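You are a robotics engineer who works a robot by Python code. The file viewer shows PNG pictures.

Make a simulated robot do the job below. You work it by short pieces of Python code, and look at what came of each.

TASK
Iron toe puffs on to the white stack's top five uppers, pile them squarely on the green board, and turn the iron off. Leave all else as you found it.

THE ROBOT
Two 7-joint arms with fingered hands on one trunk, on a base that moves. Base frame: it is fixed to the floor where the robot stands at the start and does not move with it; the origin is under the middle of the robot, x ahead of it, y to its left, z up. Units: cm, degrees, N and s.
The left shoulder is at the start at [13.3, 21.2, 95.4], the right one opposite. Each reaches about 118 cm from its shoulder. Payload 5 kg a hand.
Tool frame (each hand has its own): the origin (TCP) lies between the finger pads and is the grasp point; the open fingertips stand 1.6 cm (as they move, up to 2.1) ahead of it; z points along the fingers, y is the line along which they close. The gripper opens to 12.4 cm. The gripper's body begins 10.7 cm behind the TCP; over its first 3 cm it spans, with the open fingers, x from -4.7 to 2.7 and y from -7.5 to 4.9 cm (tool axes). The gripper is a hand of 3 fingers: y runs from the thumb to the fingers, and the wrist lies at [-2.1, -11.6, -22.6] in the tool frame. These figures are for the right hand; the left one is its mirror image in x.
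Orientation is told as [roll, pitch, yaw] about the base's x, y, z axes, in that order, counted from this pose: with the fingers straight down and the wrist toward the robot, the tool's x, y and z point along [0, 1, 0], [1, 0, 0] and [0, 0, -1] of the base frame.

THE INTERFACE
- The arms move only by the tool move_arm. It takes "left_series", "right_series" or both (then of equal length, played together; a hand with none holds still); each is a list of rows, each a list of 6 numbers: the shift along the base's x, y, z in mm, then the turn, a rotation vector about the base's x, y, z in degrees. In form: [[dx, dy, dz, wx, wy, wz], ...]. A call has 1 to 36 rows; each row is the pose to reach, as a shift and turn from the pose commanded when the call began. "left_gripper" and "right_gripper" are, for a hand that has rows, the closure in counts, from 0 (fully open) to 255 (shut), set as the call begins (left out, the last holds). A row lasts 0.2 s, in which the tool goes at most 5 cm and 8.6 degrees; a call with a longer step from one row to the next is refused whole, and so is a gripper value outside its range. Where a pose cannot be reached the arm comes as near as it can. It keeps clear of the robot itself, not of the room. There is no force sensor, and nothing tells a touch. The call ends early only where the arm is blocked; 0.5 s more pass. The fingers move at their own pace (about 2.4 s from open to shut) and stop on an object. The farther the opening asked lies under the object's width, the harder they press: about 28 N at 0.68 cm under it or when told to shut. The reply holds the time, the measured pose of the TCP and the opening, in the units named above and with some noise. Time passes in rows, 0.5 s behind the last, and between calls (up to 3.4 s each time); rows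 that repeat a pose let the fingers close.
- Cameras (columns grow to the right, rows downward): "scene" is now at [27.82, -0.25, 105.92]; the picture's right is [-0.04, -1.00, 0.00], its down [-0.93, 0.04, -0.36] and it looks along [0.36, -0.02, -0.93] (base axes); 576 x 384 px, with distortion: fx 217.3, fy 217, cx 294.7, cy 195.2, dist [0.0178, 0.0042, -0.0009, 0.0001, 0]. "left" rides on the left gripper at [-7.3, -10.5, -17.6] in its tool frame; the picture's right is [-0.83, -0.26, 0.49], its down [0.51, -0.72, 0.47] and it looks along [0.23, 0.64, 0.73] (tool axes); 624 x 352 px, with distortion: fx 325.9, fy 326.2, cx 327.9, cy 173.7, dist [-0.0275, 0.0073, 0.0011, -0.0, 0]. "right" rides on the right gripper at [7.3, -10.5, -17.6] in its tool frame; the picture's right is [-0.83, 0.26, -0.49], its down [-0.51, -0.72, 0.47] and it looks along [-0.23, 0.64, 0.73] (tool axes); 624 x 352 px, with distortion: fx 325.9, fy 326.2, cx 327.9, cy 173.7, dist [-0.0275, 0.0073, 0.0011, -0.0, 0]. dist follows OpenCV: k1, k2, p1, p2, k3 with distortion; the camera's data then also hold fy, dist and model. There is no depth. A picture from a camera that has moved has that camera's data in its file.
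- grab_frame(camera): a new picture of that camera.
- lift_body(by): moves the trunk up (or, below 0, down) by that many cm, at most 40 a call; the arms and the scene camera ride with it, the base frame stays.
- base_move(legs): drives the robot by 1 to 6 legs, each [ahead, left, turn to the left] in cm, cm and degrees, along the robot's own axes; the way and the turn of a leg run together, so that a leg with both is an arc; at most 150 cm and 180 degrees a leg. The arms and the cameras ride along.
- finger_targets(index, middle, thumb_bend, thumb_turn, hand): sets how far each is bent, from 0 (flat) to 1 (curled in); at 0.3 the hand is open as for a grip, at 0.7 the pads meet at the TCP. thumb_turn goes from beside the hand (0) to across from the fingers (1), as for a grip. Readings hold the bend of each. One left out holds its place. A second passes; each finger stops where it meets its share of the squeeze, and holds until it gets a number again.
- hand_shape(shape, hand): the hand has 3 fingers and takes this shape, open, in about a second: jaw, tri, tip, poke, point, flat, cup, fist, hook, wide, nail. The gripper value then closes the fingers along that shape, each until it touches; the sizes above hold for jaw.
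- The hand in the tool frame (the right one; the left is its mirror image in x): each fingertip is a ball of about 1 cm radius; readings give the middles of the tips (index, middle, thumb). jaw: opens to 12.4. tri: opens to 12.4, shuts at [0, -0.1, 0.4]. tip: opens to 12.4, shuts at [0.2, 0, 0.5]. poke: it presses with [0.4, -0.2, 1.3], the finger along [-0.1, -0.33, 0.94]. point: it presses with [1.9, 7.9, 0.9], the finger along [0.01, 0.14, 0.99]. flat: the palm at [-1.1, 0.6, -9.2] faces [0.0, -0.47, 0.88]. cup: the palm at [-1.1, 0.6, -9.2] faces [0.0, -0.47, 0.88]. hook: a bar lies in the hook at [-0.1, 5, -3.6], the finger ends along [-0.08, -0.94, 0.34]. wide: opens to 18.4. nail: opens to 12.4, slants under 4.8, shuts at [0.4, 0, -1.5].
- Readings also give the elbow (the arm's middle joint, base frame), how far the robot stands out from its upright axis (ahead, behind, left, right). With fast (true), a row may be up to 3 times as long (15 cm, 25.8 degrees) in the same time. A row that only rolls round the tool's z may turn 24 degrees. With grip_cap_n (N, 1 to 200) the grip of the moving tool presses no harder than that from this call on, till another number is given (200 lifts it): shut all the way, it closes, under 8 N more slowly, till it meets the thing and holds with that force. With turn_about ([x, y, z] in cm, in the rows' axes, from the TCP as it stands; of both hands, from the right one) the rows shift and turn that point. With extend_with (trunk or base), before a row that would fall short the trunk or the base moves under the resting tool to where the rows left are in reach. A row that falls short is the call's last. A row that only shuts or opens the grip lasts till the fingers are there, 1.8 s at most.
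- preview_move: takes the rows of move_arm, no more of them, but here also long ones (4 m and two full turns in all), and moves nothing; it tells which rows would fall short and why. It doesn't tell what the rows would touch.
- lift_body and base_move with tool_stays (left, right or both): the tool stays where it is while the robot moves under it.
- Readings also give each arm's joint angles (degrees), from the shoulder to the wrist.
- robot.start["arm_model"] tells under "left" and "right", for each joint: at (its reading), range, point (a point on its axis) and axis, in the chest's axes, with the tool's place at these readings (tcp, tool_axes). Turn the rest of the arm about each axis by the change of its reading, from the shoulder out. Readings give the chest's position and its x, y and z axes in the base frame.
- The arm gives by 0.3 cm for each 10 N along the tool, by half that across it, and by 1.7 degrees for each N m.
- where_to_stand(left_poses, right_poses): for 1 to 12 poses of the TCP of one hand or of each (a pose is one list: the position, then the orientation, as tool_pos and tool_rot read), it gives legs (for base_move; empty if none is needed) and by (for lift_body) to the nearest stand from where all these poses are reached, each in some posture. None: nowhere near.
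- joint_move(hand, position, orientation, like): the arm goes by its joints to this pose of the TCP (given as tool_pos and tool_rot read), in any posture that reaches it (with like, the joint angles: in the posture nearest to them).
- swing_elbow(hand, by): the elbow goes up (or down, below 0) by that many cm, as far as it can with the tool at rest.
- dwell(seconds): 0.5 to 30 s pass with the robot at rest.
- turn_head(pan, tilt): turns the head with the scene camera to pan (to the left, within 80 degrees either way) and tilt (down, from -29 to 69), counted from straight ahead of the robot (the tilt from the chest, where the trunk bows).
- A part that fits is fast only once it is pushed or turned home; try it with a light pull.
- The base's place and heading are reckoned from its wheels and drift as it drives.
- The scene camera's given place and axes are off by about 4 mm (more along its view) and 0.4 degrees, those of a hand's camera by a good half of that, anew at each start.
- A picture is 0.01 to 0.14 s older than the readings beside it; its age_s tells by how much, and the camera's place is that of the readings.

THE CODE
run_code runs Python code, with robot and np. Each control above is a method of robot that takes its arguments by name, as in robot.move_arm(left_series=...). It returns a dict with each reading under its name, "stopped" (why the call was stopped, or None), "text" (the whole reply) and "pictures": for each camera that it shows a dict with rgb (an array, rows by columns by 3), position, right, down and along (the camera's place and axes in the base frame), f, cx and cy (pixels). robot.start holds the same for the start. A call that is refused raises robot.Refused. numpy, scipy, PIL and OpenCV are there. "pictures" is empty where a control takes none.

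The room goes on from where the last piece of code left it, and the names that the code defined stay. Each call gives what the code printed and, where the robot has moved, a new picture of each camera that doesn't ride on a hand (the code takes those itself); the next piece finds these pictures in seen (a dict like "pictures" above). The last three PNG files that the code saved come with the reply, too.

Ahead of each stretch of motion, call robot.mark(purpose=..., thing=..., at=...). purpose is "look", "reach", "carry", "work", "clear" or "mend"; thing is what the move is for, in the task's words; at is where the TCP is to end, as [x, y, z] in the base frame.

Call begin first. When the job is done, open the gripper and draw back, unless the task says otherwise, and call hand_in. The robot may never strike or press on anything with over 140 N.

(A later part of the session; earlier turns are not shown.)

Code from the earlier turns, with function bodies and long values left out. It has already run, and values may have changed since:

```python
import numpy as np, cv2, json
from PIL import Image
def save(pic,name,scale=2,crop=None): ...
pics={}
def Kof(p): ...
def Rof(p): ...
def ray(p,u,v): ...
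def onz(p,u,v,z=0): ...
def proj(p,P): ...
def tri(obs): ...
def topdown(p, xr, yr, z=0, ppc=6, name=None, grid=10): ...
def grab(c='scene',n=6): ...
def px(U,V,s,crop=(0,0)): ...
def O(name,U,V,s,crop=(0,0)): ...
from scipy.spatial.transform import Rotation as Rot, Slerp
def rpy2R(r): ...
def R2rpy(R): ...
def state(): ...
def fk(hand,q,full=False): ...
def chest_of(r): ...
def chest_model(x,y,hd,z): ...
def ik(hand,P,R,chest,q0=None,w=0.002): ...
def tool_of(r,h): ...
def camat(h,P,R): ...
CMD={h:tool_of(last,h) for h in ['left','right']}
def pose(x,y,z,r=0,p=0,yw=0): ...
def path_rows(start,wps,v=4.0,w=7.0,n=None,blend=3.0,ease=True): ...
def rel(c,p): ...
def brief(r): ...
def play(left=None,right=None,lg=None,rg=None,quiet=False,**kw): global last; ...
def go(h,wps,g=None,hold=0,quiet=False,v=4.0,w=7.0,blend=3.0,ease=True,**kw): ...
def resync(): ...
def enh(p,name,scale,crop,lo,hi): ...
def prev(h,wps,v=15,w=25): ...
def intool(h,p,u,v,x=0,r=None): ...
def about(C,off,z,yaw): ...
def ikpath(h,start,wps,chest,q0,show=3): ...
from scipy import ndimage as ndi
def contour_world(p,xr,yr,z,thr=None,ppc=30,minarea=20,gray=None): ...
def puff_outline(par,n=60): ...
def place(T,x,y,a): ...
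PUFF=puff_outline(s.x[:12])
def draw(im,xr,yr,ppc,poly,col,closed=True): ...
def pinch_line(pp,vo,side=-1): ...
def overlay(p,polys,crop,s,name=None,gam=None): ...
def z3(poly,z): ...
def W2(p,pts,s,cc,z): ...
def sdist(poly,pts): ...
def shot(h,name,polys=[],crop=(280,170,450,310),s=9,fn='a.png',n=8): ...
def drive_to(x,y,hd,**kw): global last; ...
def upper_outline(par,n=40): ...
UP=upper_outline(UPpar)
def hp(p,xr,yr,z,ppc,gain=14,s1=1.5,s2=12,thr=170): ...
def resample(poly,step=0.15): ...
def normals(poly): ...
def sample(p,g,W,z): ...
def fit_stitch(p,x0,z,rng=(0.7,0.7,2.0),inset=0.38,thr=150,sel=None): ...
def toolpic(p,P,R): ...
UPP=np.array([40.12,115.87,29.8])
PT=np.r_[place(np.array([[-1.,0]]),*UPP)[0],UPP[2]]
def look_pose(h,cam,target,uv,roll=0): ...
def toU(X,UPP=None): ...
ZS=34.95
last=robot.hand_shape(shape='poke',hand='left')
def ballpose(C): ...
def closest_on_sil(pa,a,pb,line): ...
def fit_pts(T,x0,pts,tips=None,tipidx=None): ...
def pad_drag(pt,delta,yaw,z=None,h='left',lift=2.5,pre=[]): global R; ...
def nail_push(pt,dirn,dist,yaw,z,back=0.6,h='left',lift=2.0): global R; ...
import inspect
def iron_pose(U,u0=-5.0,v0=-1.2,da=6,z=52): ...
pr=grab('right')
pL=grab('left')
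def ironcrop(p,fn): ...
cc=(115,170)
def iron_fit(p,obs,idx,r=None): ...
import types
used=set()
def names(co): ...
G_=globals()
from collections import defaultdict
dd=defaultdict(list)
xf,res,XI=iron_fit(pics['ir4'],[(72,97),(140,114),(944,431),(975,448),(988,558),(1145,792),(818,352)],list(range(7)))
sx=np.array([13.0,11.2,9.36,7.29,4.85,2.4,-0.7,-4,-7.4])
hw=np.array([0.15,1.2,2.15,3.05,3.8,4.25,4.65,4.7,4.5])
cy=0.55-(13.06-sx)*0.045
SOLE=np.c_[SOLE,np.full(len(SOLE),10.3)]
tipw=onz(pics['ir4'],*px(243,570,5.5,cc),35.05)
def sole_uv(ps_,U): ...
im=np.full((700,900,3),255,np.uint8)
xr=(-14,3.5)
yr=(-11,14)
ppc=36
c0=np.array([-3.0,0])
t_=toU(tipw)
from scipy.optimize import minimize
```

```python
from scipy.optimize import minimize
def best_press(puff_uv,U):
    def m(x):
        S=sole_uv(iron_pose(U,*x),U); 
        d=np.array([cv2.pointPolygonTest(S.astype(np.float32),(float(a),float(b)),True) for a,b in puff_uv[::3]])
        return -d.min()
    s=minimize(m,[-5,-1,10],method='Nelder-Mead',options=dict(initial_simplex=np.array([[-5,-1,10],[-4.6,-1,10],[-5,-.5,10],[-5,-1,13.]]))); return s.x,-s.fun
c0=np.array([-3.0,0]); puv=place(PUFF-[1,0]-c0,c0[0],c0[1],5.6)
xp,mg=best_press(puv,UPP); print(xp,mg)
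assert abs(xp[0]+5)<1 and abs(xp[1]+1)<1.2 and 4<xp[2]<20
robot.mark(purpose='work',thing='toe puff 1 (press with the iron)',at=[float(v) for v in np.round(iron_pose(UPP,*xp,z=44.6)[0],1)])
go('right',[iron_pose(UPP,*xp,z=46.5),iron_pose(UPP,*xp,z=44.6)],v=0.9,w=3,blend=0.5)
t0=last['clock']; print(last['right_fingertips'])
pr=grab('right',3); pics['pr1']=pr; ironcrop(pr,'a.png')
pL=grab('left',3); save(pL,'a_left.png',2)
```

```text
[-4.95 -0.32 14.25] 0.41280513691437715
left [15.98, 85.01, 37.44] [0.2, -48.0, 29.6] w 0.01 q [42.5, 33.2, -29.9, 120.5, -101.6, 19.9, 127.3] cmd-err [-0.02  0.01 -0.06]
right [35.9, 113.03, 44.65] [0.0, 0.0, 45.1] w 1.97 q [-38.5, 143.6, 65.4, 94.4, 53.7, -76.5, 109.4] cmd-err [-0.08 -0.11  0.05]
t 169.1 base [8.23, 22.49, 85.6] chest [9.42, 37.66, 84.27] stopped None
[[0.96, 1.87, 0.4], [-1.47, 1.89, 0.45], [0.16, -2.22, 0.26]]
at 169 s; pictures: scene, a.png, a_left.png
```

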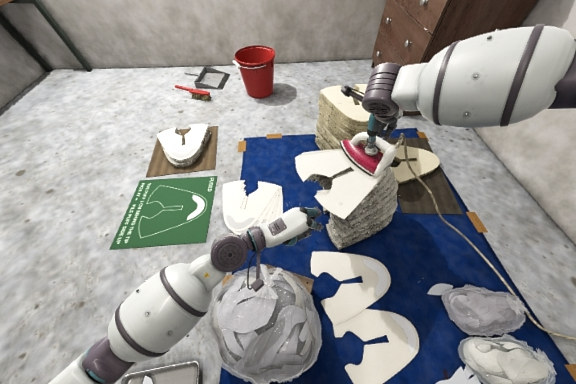

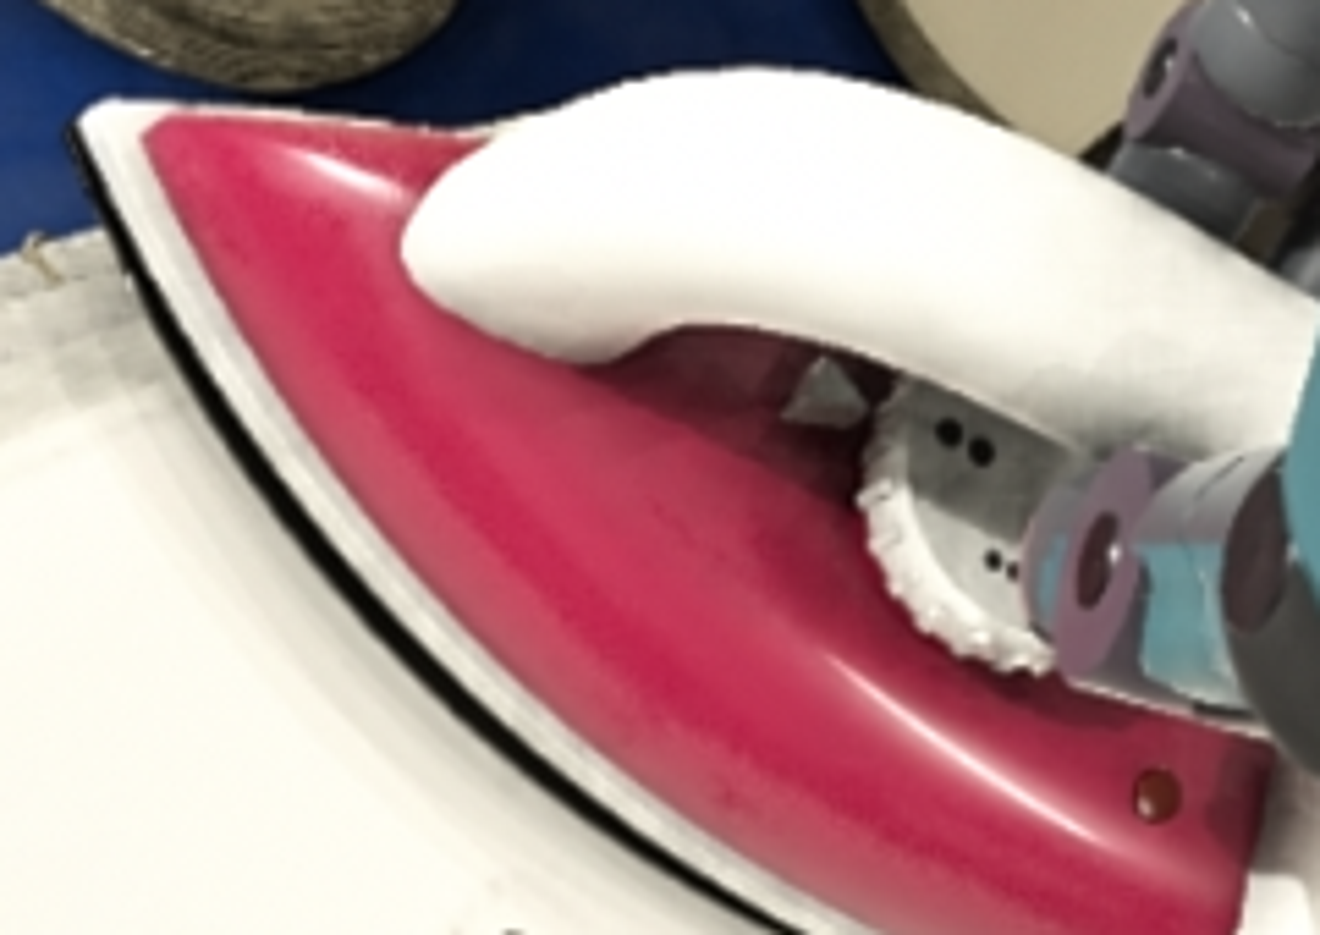

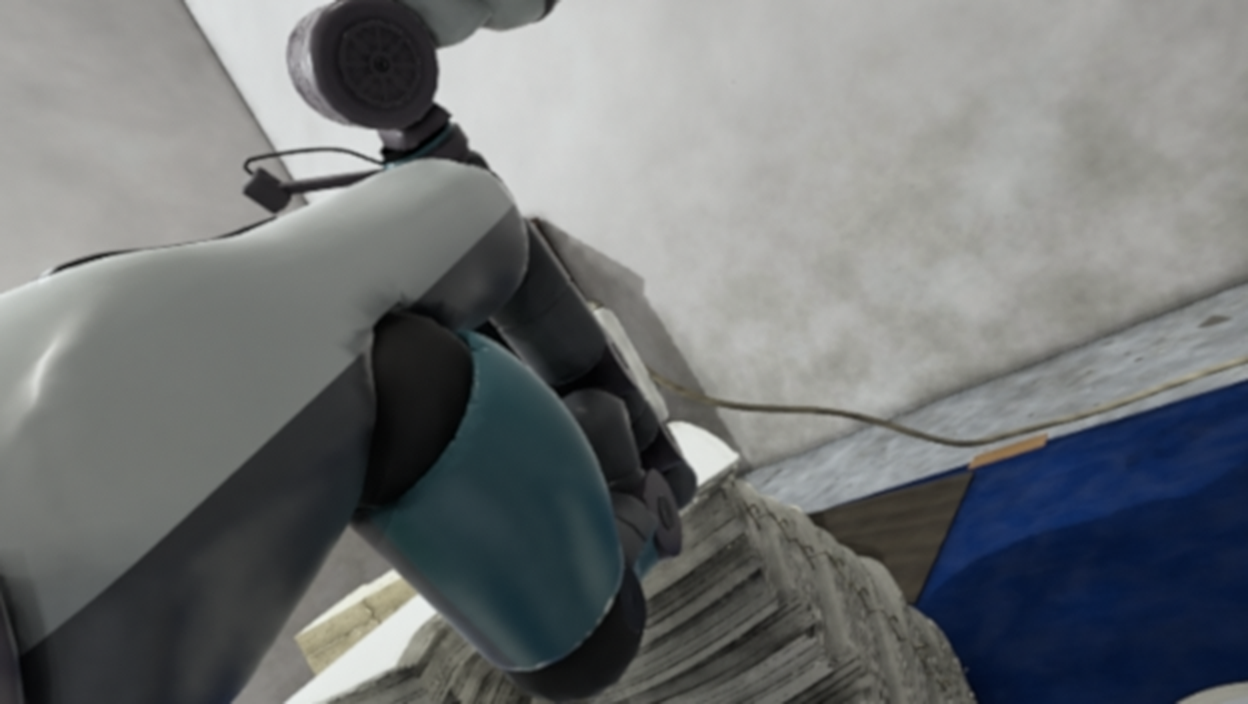

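```python
def tiltp(ps_,deg,piv=(0,0,10.3),axis=(0,1,0)):
    P_,R_=ps_; piv=np.array(piv,float); Rn=R_@Rot.from_rotvec(np.radians(deg)*np.array(axis,float)).as_matrix()
    return P_+R_@piv-Rn@piv,Rn
pp_=tiltp(iron_pose(UPP,*xp,z=44.0),-2.0)
go('right',[pp_],v=0.4,w=1.2,hold=2)
print(last['right_fingertips'])
pr=grab('right',3); pics['pr1']=pr; ironcrop(pr,'a.png')
```

```text
left [15.97, 84.99, 37.49] [0.3, -48.0, 29.6] w 0.01 q [42.5, 33.2, -29.8, 120.5, -101.6, 19.9, 127.3] cmd-err [-0.03 -0.01 -0.01]
right [35.77, 113.31, 44.47] [-2.0, -0.1, 45.3] w 1.95 q [-38.5, 145.1, 65.0, 92.8, 54.7, -77.5, 108.1] cmd-err [ 0.04 -0.08  0.48]
t 170.6 base [8.23, 22.49, 85.6] chest [9.4, 37.67, 84.27] stopped None
[[0.95, 1.85, 0.38], [-1.48, 1.76, 0.51], [0.16, -2.22, 0.26]]
at 171 s; pictures: scene, a.png
```

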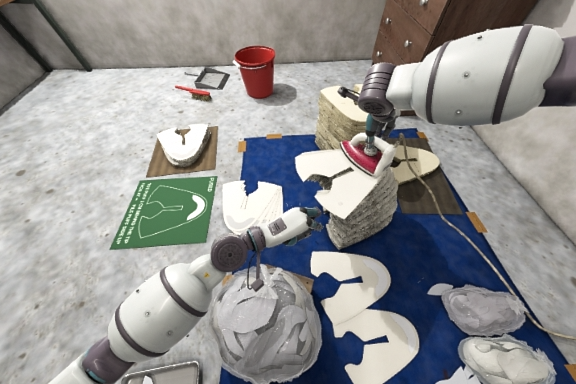

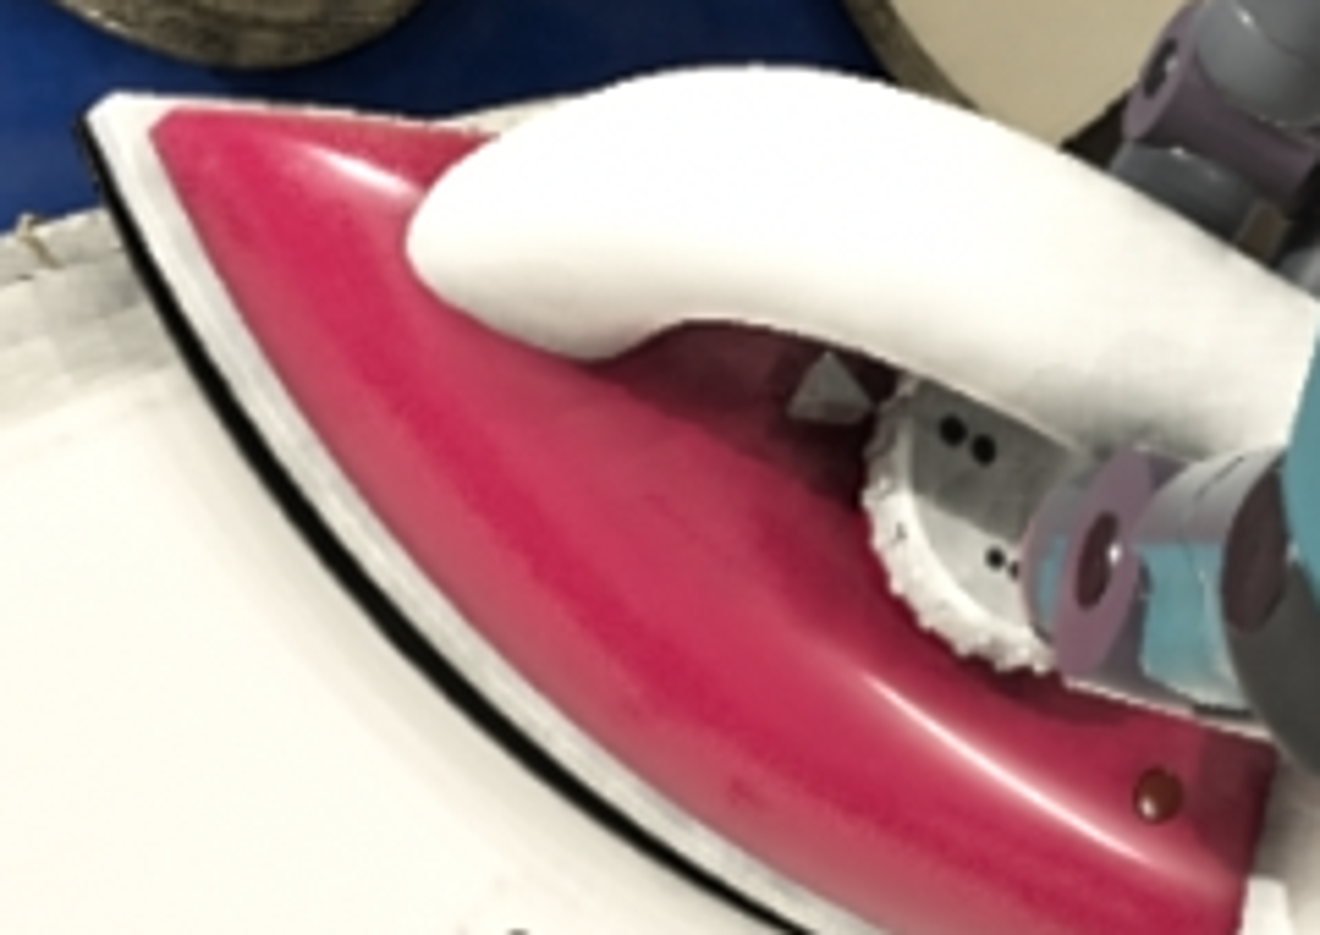

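```python
print(last['clock'])
last=robot.dwell(seconds=4.0); t1=last['clock']
WAIT=pose(57,97,52,0,0,100)
robot.mark(purpose='clear',thing='iron',at=[57,97,52])
up=(CMD['right'][0]+[0,0,3.0],CMD['right'][1])
go('right',[up,pose(43,109,51,0,0,62),WAIT],v=3,w=7,blend=2)
print('pressed until',t1)
pr=grab('right',8); pics['r_f1']=pr; save(pr,'a_right.png',2)
overlay(pr,[],(120,50,300,170),7,'a.png',gam=2.5)
ps=grab('scene',10); pics['sc_f1']=ps
overlay(ps,[],(285,135,415,235),9,'b.png',gam=2)
```

```text
170.6
left [15.98, 85.02, 37.42] [0.2, -47.9, 29.7] w 0.01 q [42.4, 33.0, -29.5, 120.8, -102.2, 20.2, 127.8] cmd-err [-0.02  0.02 -0.08]
right [57.02, 97.05, 52.02] [-0.1, -0.1, 99.9] w 2.01 q [-22.1, 101.5, 57.1, 111.6, 72.8, -41.8, 26.2] cmd-err [0.02 0.05 0.02]
t 178.2 base [8.23, 22.49, 85.6] chest [9.33, 37.76, 84.06] stopped None
pressed until 174.6
at 179 s; pictures: scene, a_right.png, a.png, b.png
```

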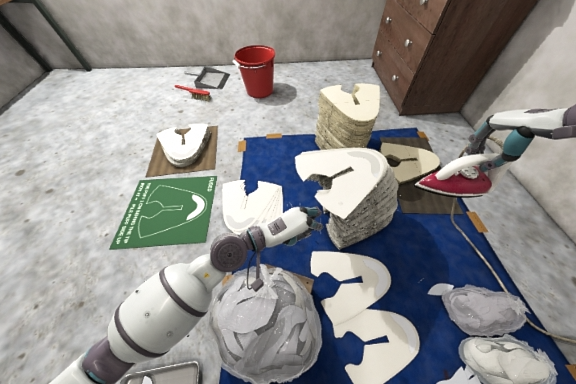

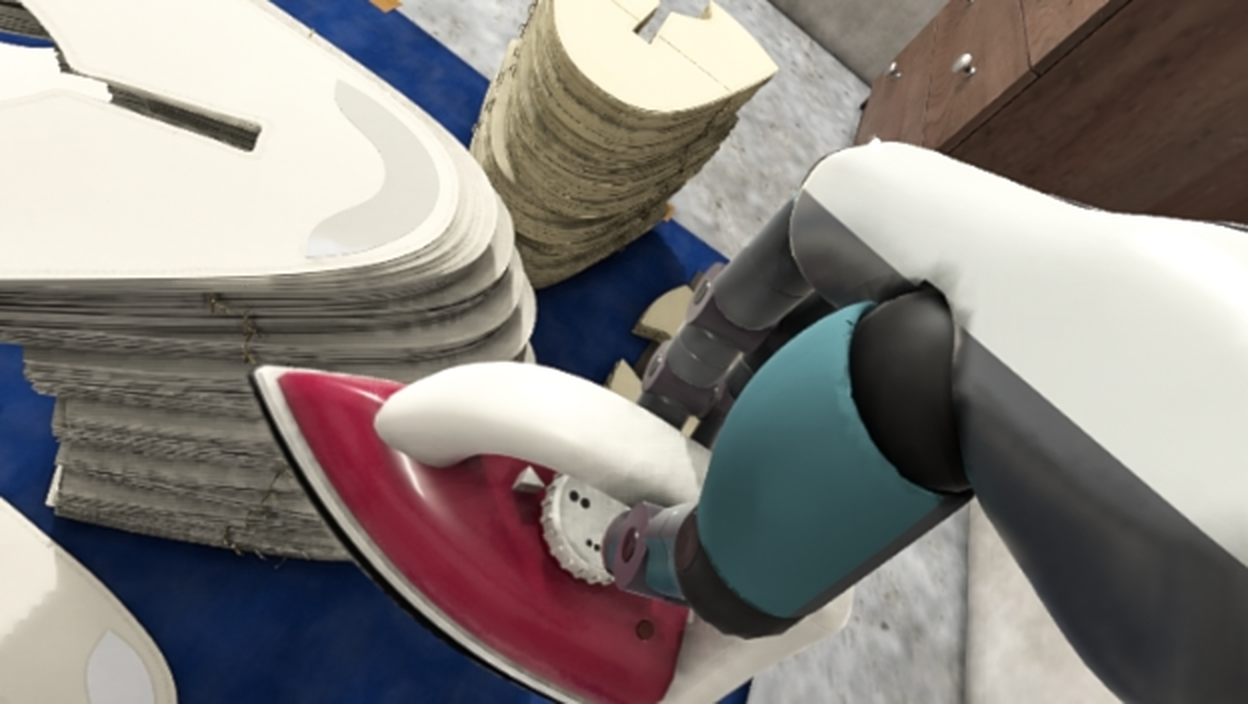

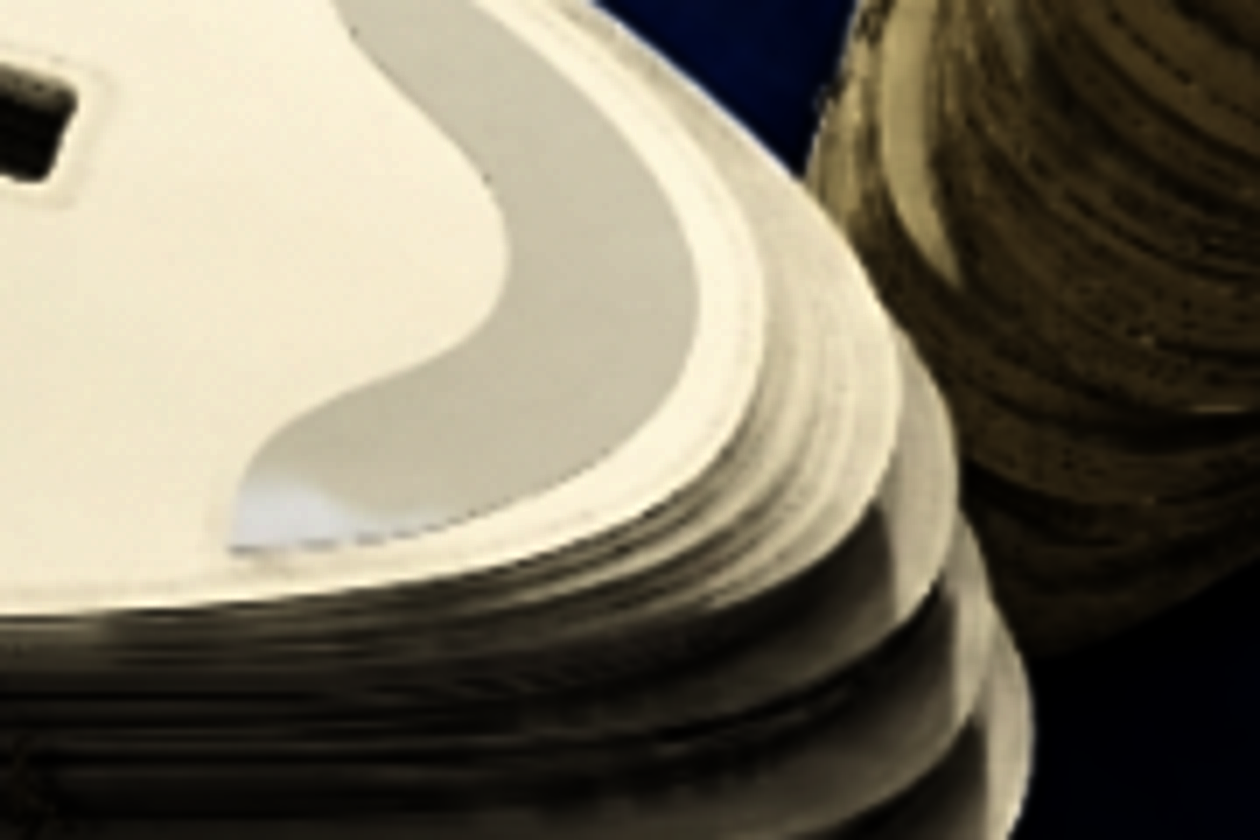

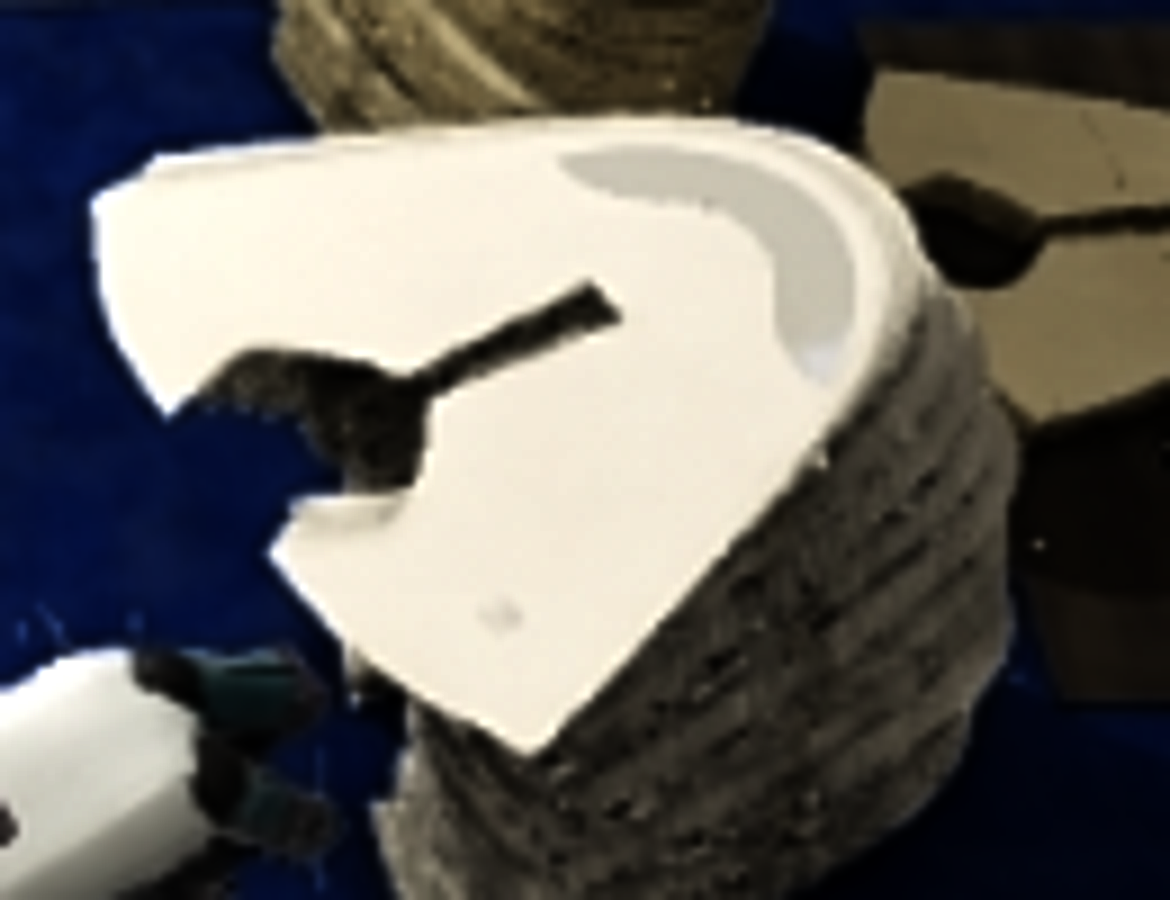

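```python
pr=pics['r_f1']
U1,sc,md=fit_stitch(pr,UPP,ZS-0.05); print(U1,sc,md)
b=W2(pr,[(245,475),(300,485),(345,515),(430,520),(232,548)],7,(120,50),ZS)
print(np.round([toU(q) for q in b],2))
print('in pressing tool frame',np.round((np.c_[b,np.full(len(b),ZS)]-pp_[0])@pp_[1],2))
xr=(18,48); yr=(96,126); ppc=32
im=topdown(pr,xr,yr,ZS,ppc,None,grid=0); im=((im/255.)**2.5*255).astype(np.uint8)
draw(im,xr,yr,ppc,place(UP,*U1),(255,0,0)); draw(im,xr,yr,ppc,place(PUFF-[1,0],*U1),(0,160,0)); draw(im,xr,yr,ppc,(SOLE@pp_[1].T+pp_[0])[:,:2],(0,0,255))
Image.fromarray(im).save('a.png')
```

```text
[ 40.26 116.22  30.65] -1373.3747892141969 -122.05402029858129
[[-7.62 -6.06]
 [-6.79 -5.96]
 [-6.   -6.31]
 [-4.71 -5.93]
 [-7.47 -7.58]]
in pressing tool frame [[-4.87 -4.11  9.22]
 [-4.99 -3.28  9.22]
 [-5.54 -2.61  9.24]
 [-5.51 -1.27  9.24]
 [-6.37 -4.37  9.27]]
at 179 s; pictures: a.png
```

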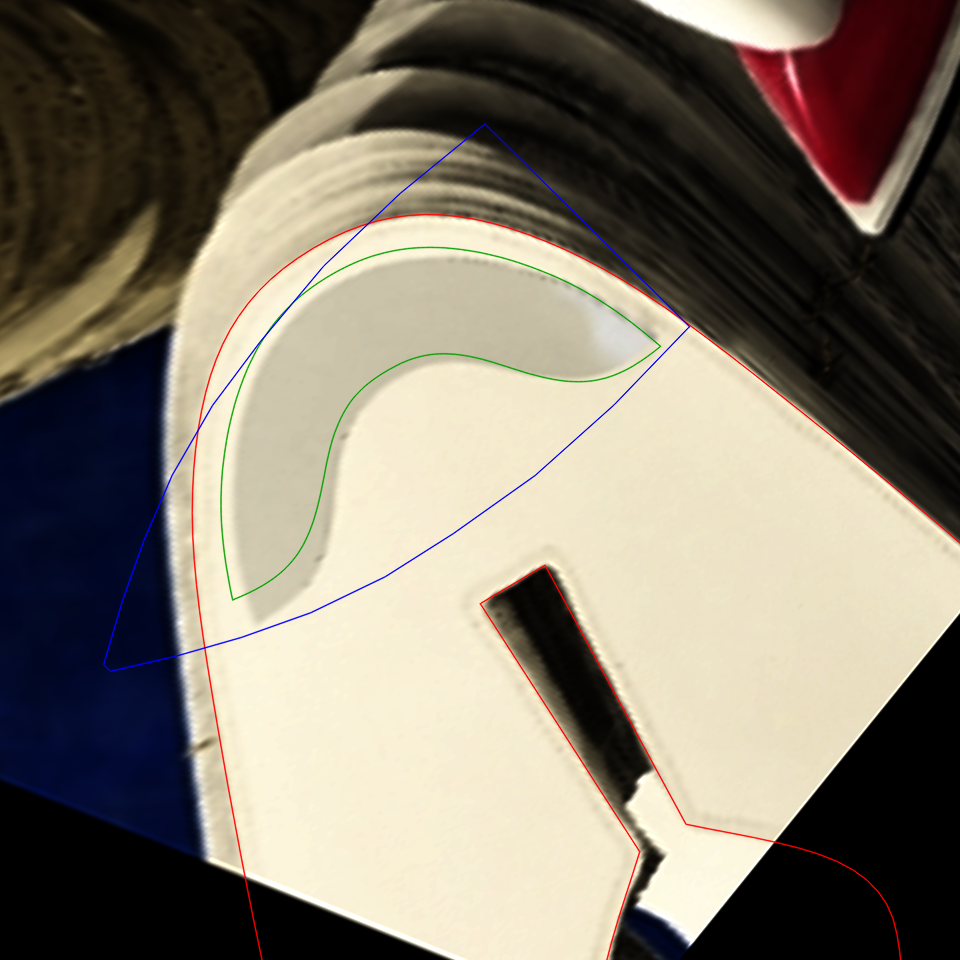

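```python
UPP=np.array([40.26,116.15,30.5])
c=place(np.array([[-7.5,-4.5]]),*UPP)[0]
def ip(z): return tiltp(pose(c[0],c[1],z,0,0,75),-2.3)
print(np.round((np.r_[b[4],ZS]-ip(44.1)[0])@ip(44.1)[1],1),np.round((np.r_[b[3],ZS]-ip(44.1)[0])@ip(44.1)[1],1))
robot.mark(purpose='work',thing='toe puff 1 (press its near end)',at=[float(v) for v in np.round(ip(44.1)[0],1)])
rows=path_rows(CMD['right'],[ip(49.5),ip(46.3)],v=3,w=7,blend=2.5)
rows+=path_rows(rows[-1],[ip(44.1)],v=0.9,ease=True)
play(right=rows+[rows[-1]]*16)
robot.mark(purpose='clear',thing='iron',at=[57,97,52])
go('right',[ip(48.5),WAIT],v=3,w=7,blend=2)
pr=grab('right',8); pics['r_f2']=pr; save(pr,'a_right.png',2)
overlay(pr,[],(120,30,300,150),7,'a.png',gam=2.5)
```

```text
[-2.1 -2.4  9.2] [-2.9  0.7  9.3]
left [15.97, 85.0, 37.47] [0.2, -48.0, 29.7] w 0.01 q [42.5, 33.0, -29.9, 120.2, -100.8, 19.8, 126.4] cmd-err [-0.03  0.   -0.03]
right [35.72, 108.57, 44.32] [-2.5, -0.3, 74.9] w 1.97 q [-36.8, 135.2, 62.4, 104.9, 46.1, -61.3, 88.6] cmd-err [ 0.04 -0.    0.23]
t 184.9 base [8.23, 22.49, 85.6] chest [9.47, 37.58, 84.59] stopped None
left [15.98, 85.02, 37.42] [0.3, -47.9, 29.6] w 0.01 q [42.5, 33.0, -29.7, 120.4, -101.3, 20.0, 126.9] cmd-err [-0.02  0.02 -0.08]
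right [57.03, 96.95, 52.0] [-0.1, 0.0, 100.1] w 1.91 q [-21.0, 101.9, 55.3, 111.4, 72.7, -41.0, 26.6] cmd-err [ 0.03 -0.05  0.  ]
t 187.8 base [8.23, 22.49, 85.6] chest [9.5, 37.72, 84.35] stopped None
at 188 s; pictures: scene, a_right.png, a.png
```

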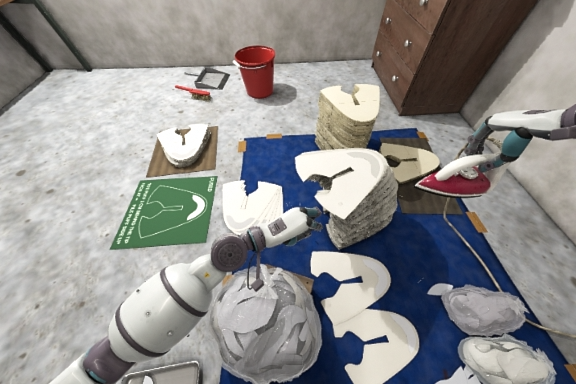

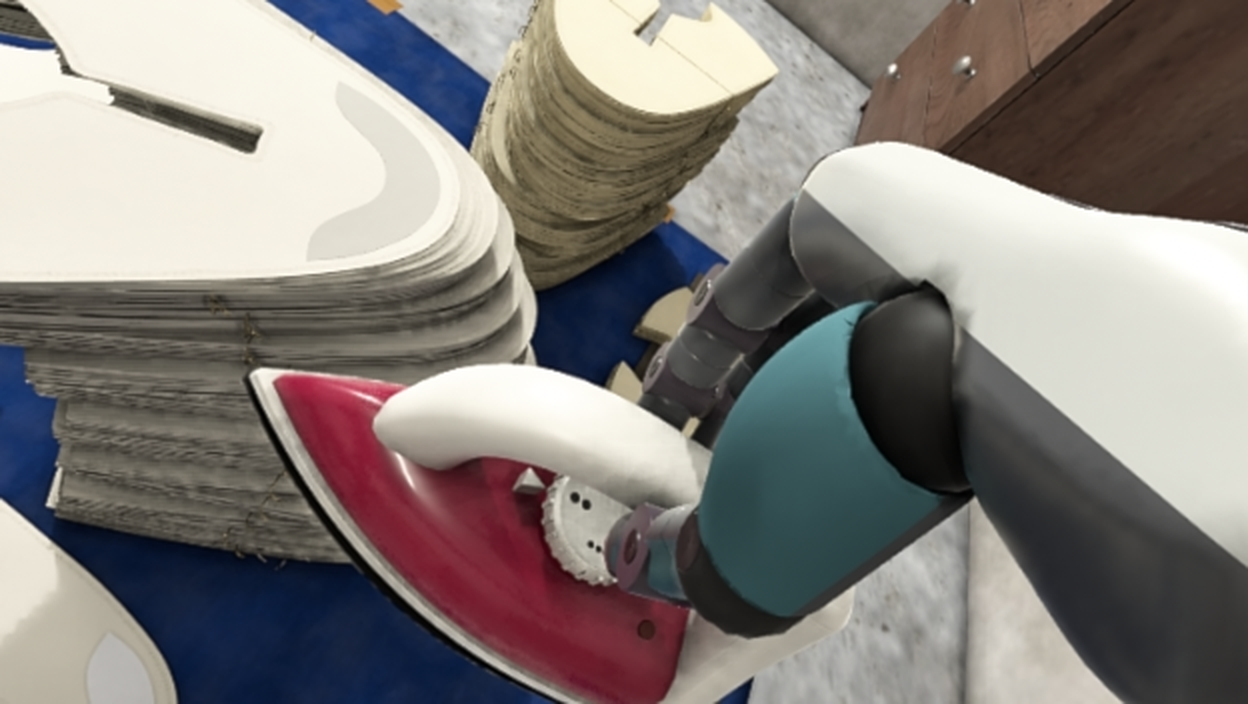

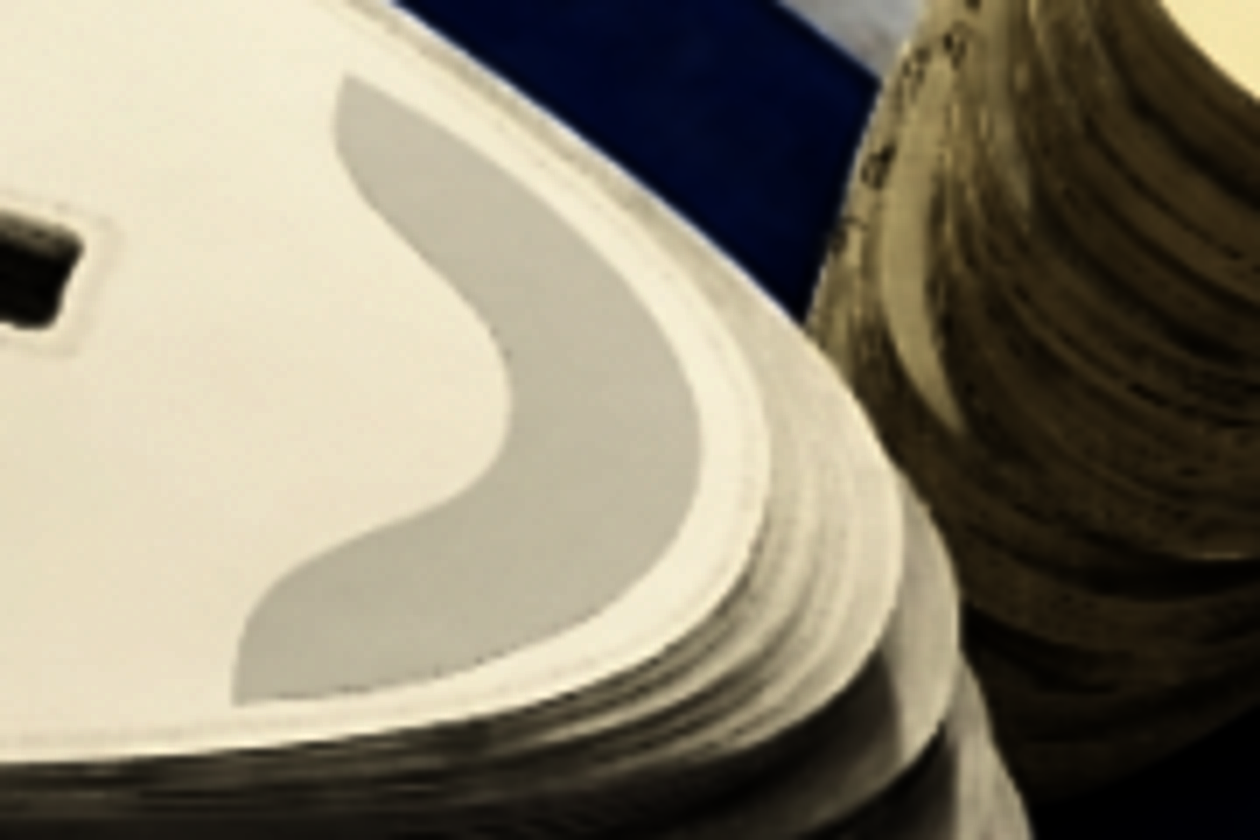

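```python
C=np.array([24.3,88.9,34.9])
for k,p in pics.items():
    try:
        uv=proj(p,C)[0]; H,W=p['rgb'].shape[:2]; d=np.array(p['position'])-C
        if 0<uv[0]<W and 0<uv[1]<H and np.linalg.norm(d)<70: print(k,np.round(uv),'dist %.0f elev %.0f az %.0f'%(np.linalg.norm(d),np.degrees(np.arcsin(d[2]/np.linalg.norm(d))),np.degrees(np.arctan2(d[1],d[0]))))
    except Exception as e: pass
```

```text
l6 [453.  96.] dist 61 elev 47 az -122
r6 [50. 96.] dist 66 elev 51 az -59
s31 [341. 218.] dist 69 elev 59 az -113
s32 [341. 218.] dist 69 elev 59 az -113
s33 [341. 218.] dist 69 elev 59 az -113
s35 [341. 218.] dist 69 elev 59 az -113
s40 [341. 218.] dist 69 elev 59 az -113
heel1 [368. 227.] dist 31 elev 12 az -138
sc_pre1 [341. 218.] dist 69 elev 59 az -113
sc_f1 [341. 218.] dist 69 elev 59 az -113
at 188 s; pictures: none, as the robot has not moved
```

```python
p=pics['r47']; print(p['position'])
enh(p,'a.png',6,(0,30,220,190),20,235)
p=pics['r_f2']; enh(p,'b.png',8,(0,0,160,90),120,255)
p=grab('left',30); pics['heel2']=p
im=p['rgb'].astype(float); sh=im+1.8*(im-ndi.gaussian_filter(im,(1.3,1.3,0)))
q=dict(p); q['rgb']=np.clip(sh,0,255).astype(np.uint8); enh(q,'c.png',16,(335,205,400,265),30,200)
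```

```text
[62.19 87.91 51.84]
at 188 s; pictures: a.png, b.png, c.png
```

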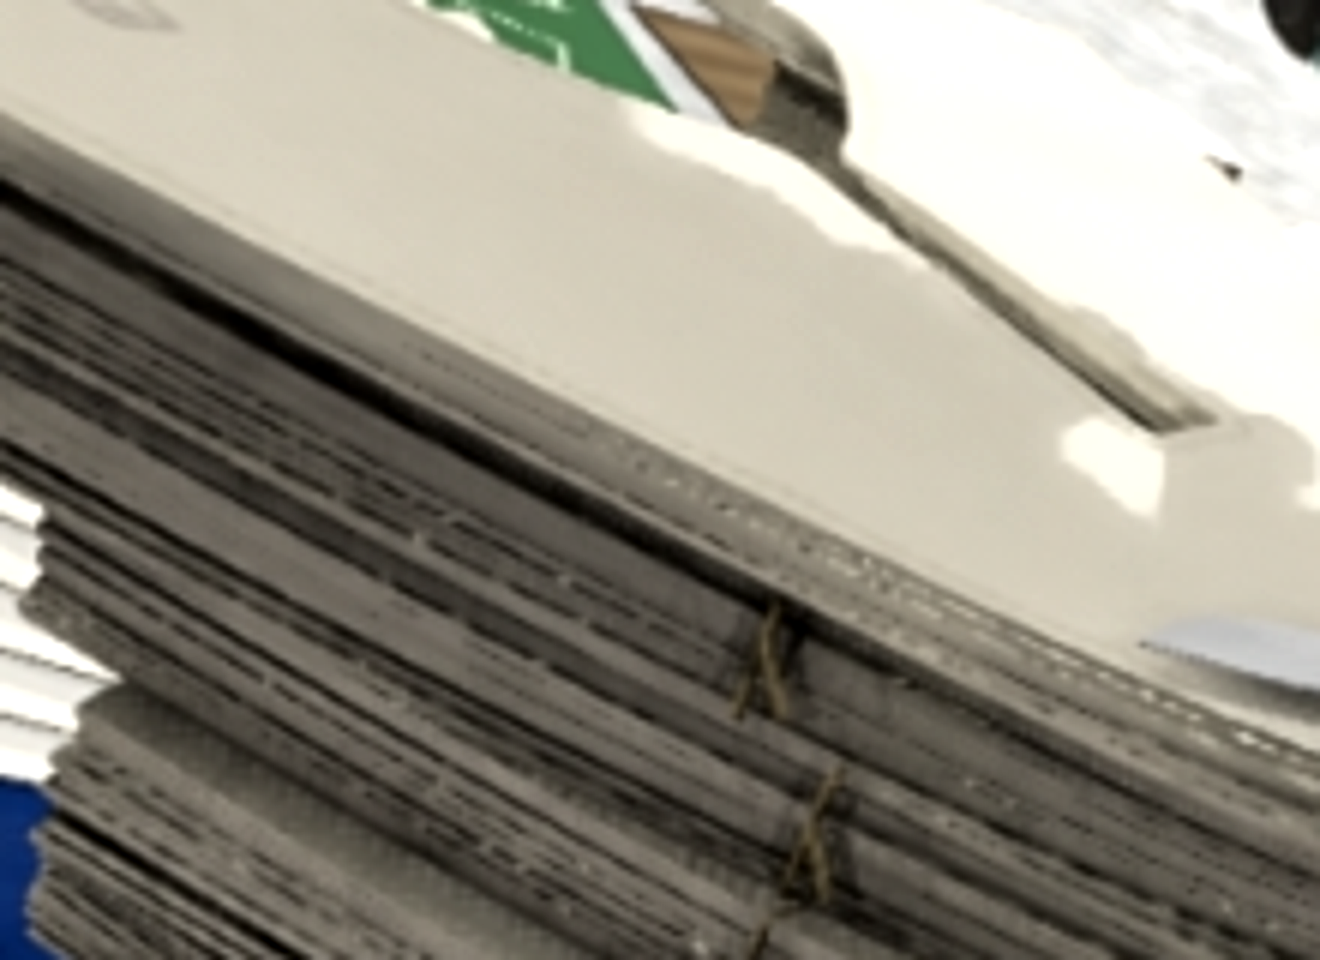

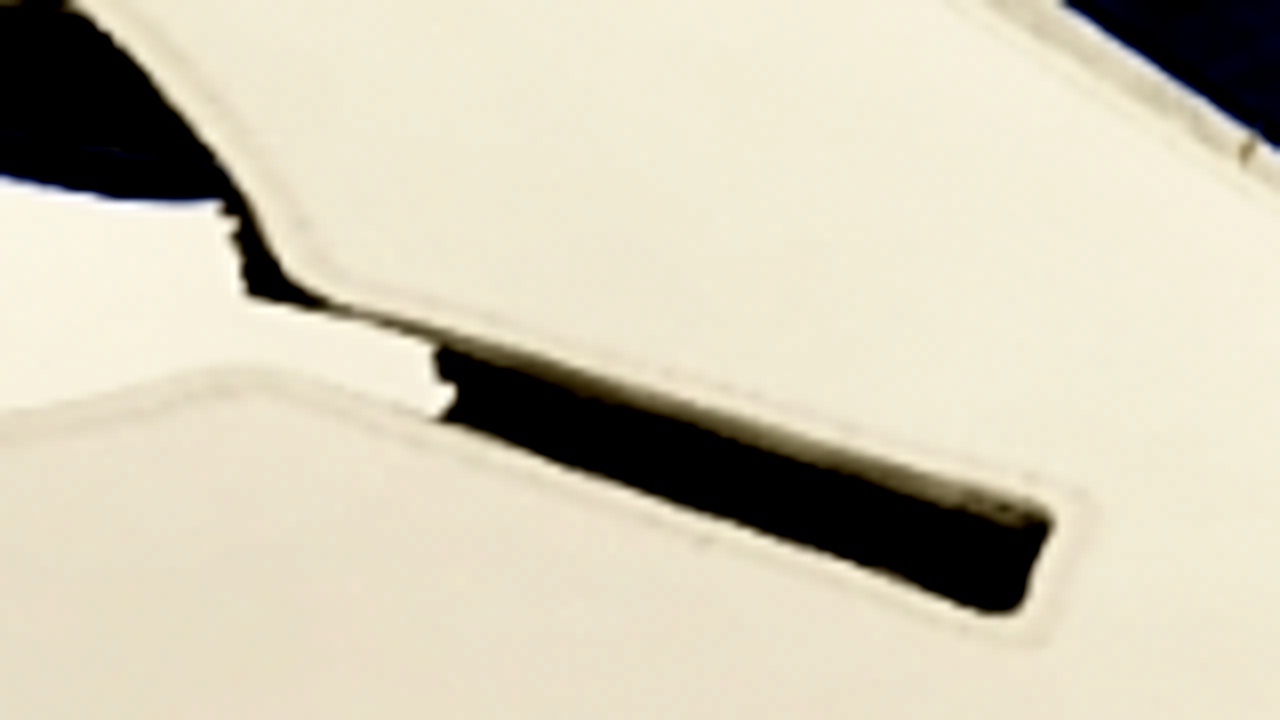

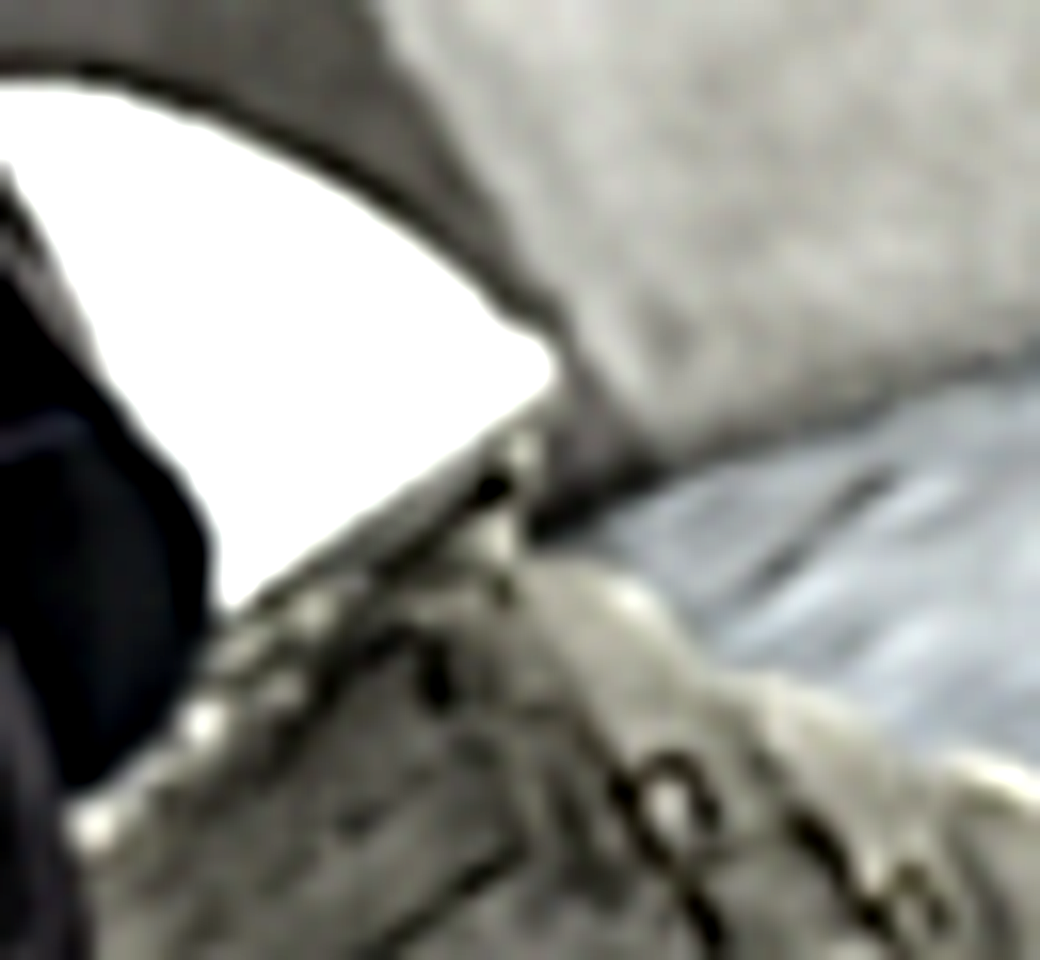

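```python
ks=[k for k in pics if k[0] in 'lr' and k[1:].isdigit() and int(k[1:])>=24]; print(ks)
def sheet(keys,fn,crop=None,s=1,cols=3):
    ims=[]
    for k in keys:
        im=Image.fromarray(pics[k]['rgb'])
        if crop: im=im.crop(crop)
        im=np.array(im.resize((int(im.width*s),int(im.height*s)),Image.BICUBIC)).copy(); cv2.putText(im,k,(5,20),0,0.7,(255,0,0),2); ims.append(im)
    while len(ims)%cols: ims.append(ims[0]*0)
    Image.fromarray(np.vstack([np.hstack(ims[i:i+cols]) for i in range(0,len(ims),cols)])).save(fn)
sheet([k for k in ks if k[0]=='l'][:12],'a.png',(250,150,470,330),2,4)
sheet([k for k in ks if k[0]=='r'][:12],'b.png',(130,40,350,220),2,4)
```

```text
['l24', 'l25', 'l26', 'l27', 'l28', 'l29', 'l31', 'l32', 'l33', 'l34', 'l35', 'r36', 'r37', 'l37', 'r38', 'l38', 'r39', 'l39', 'r40', 'l40', 'r41', 'l41', 'r42', 'l42', 'r43', 'r44', 'l44', 'r45', 'l45', 'r46', 'l46', 'r47', 'l47']
at 188 s; pictures: a.png, b.png
```

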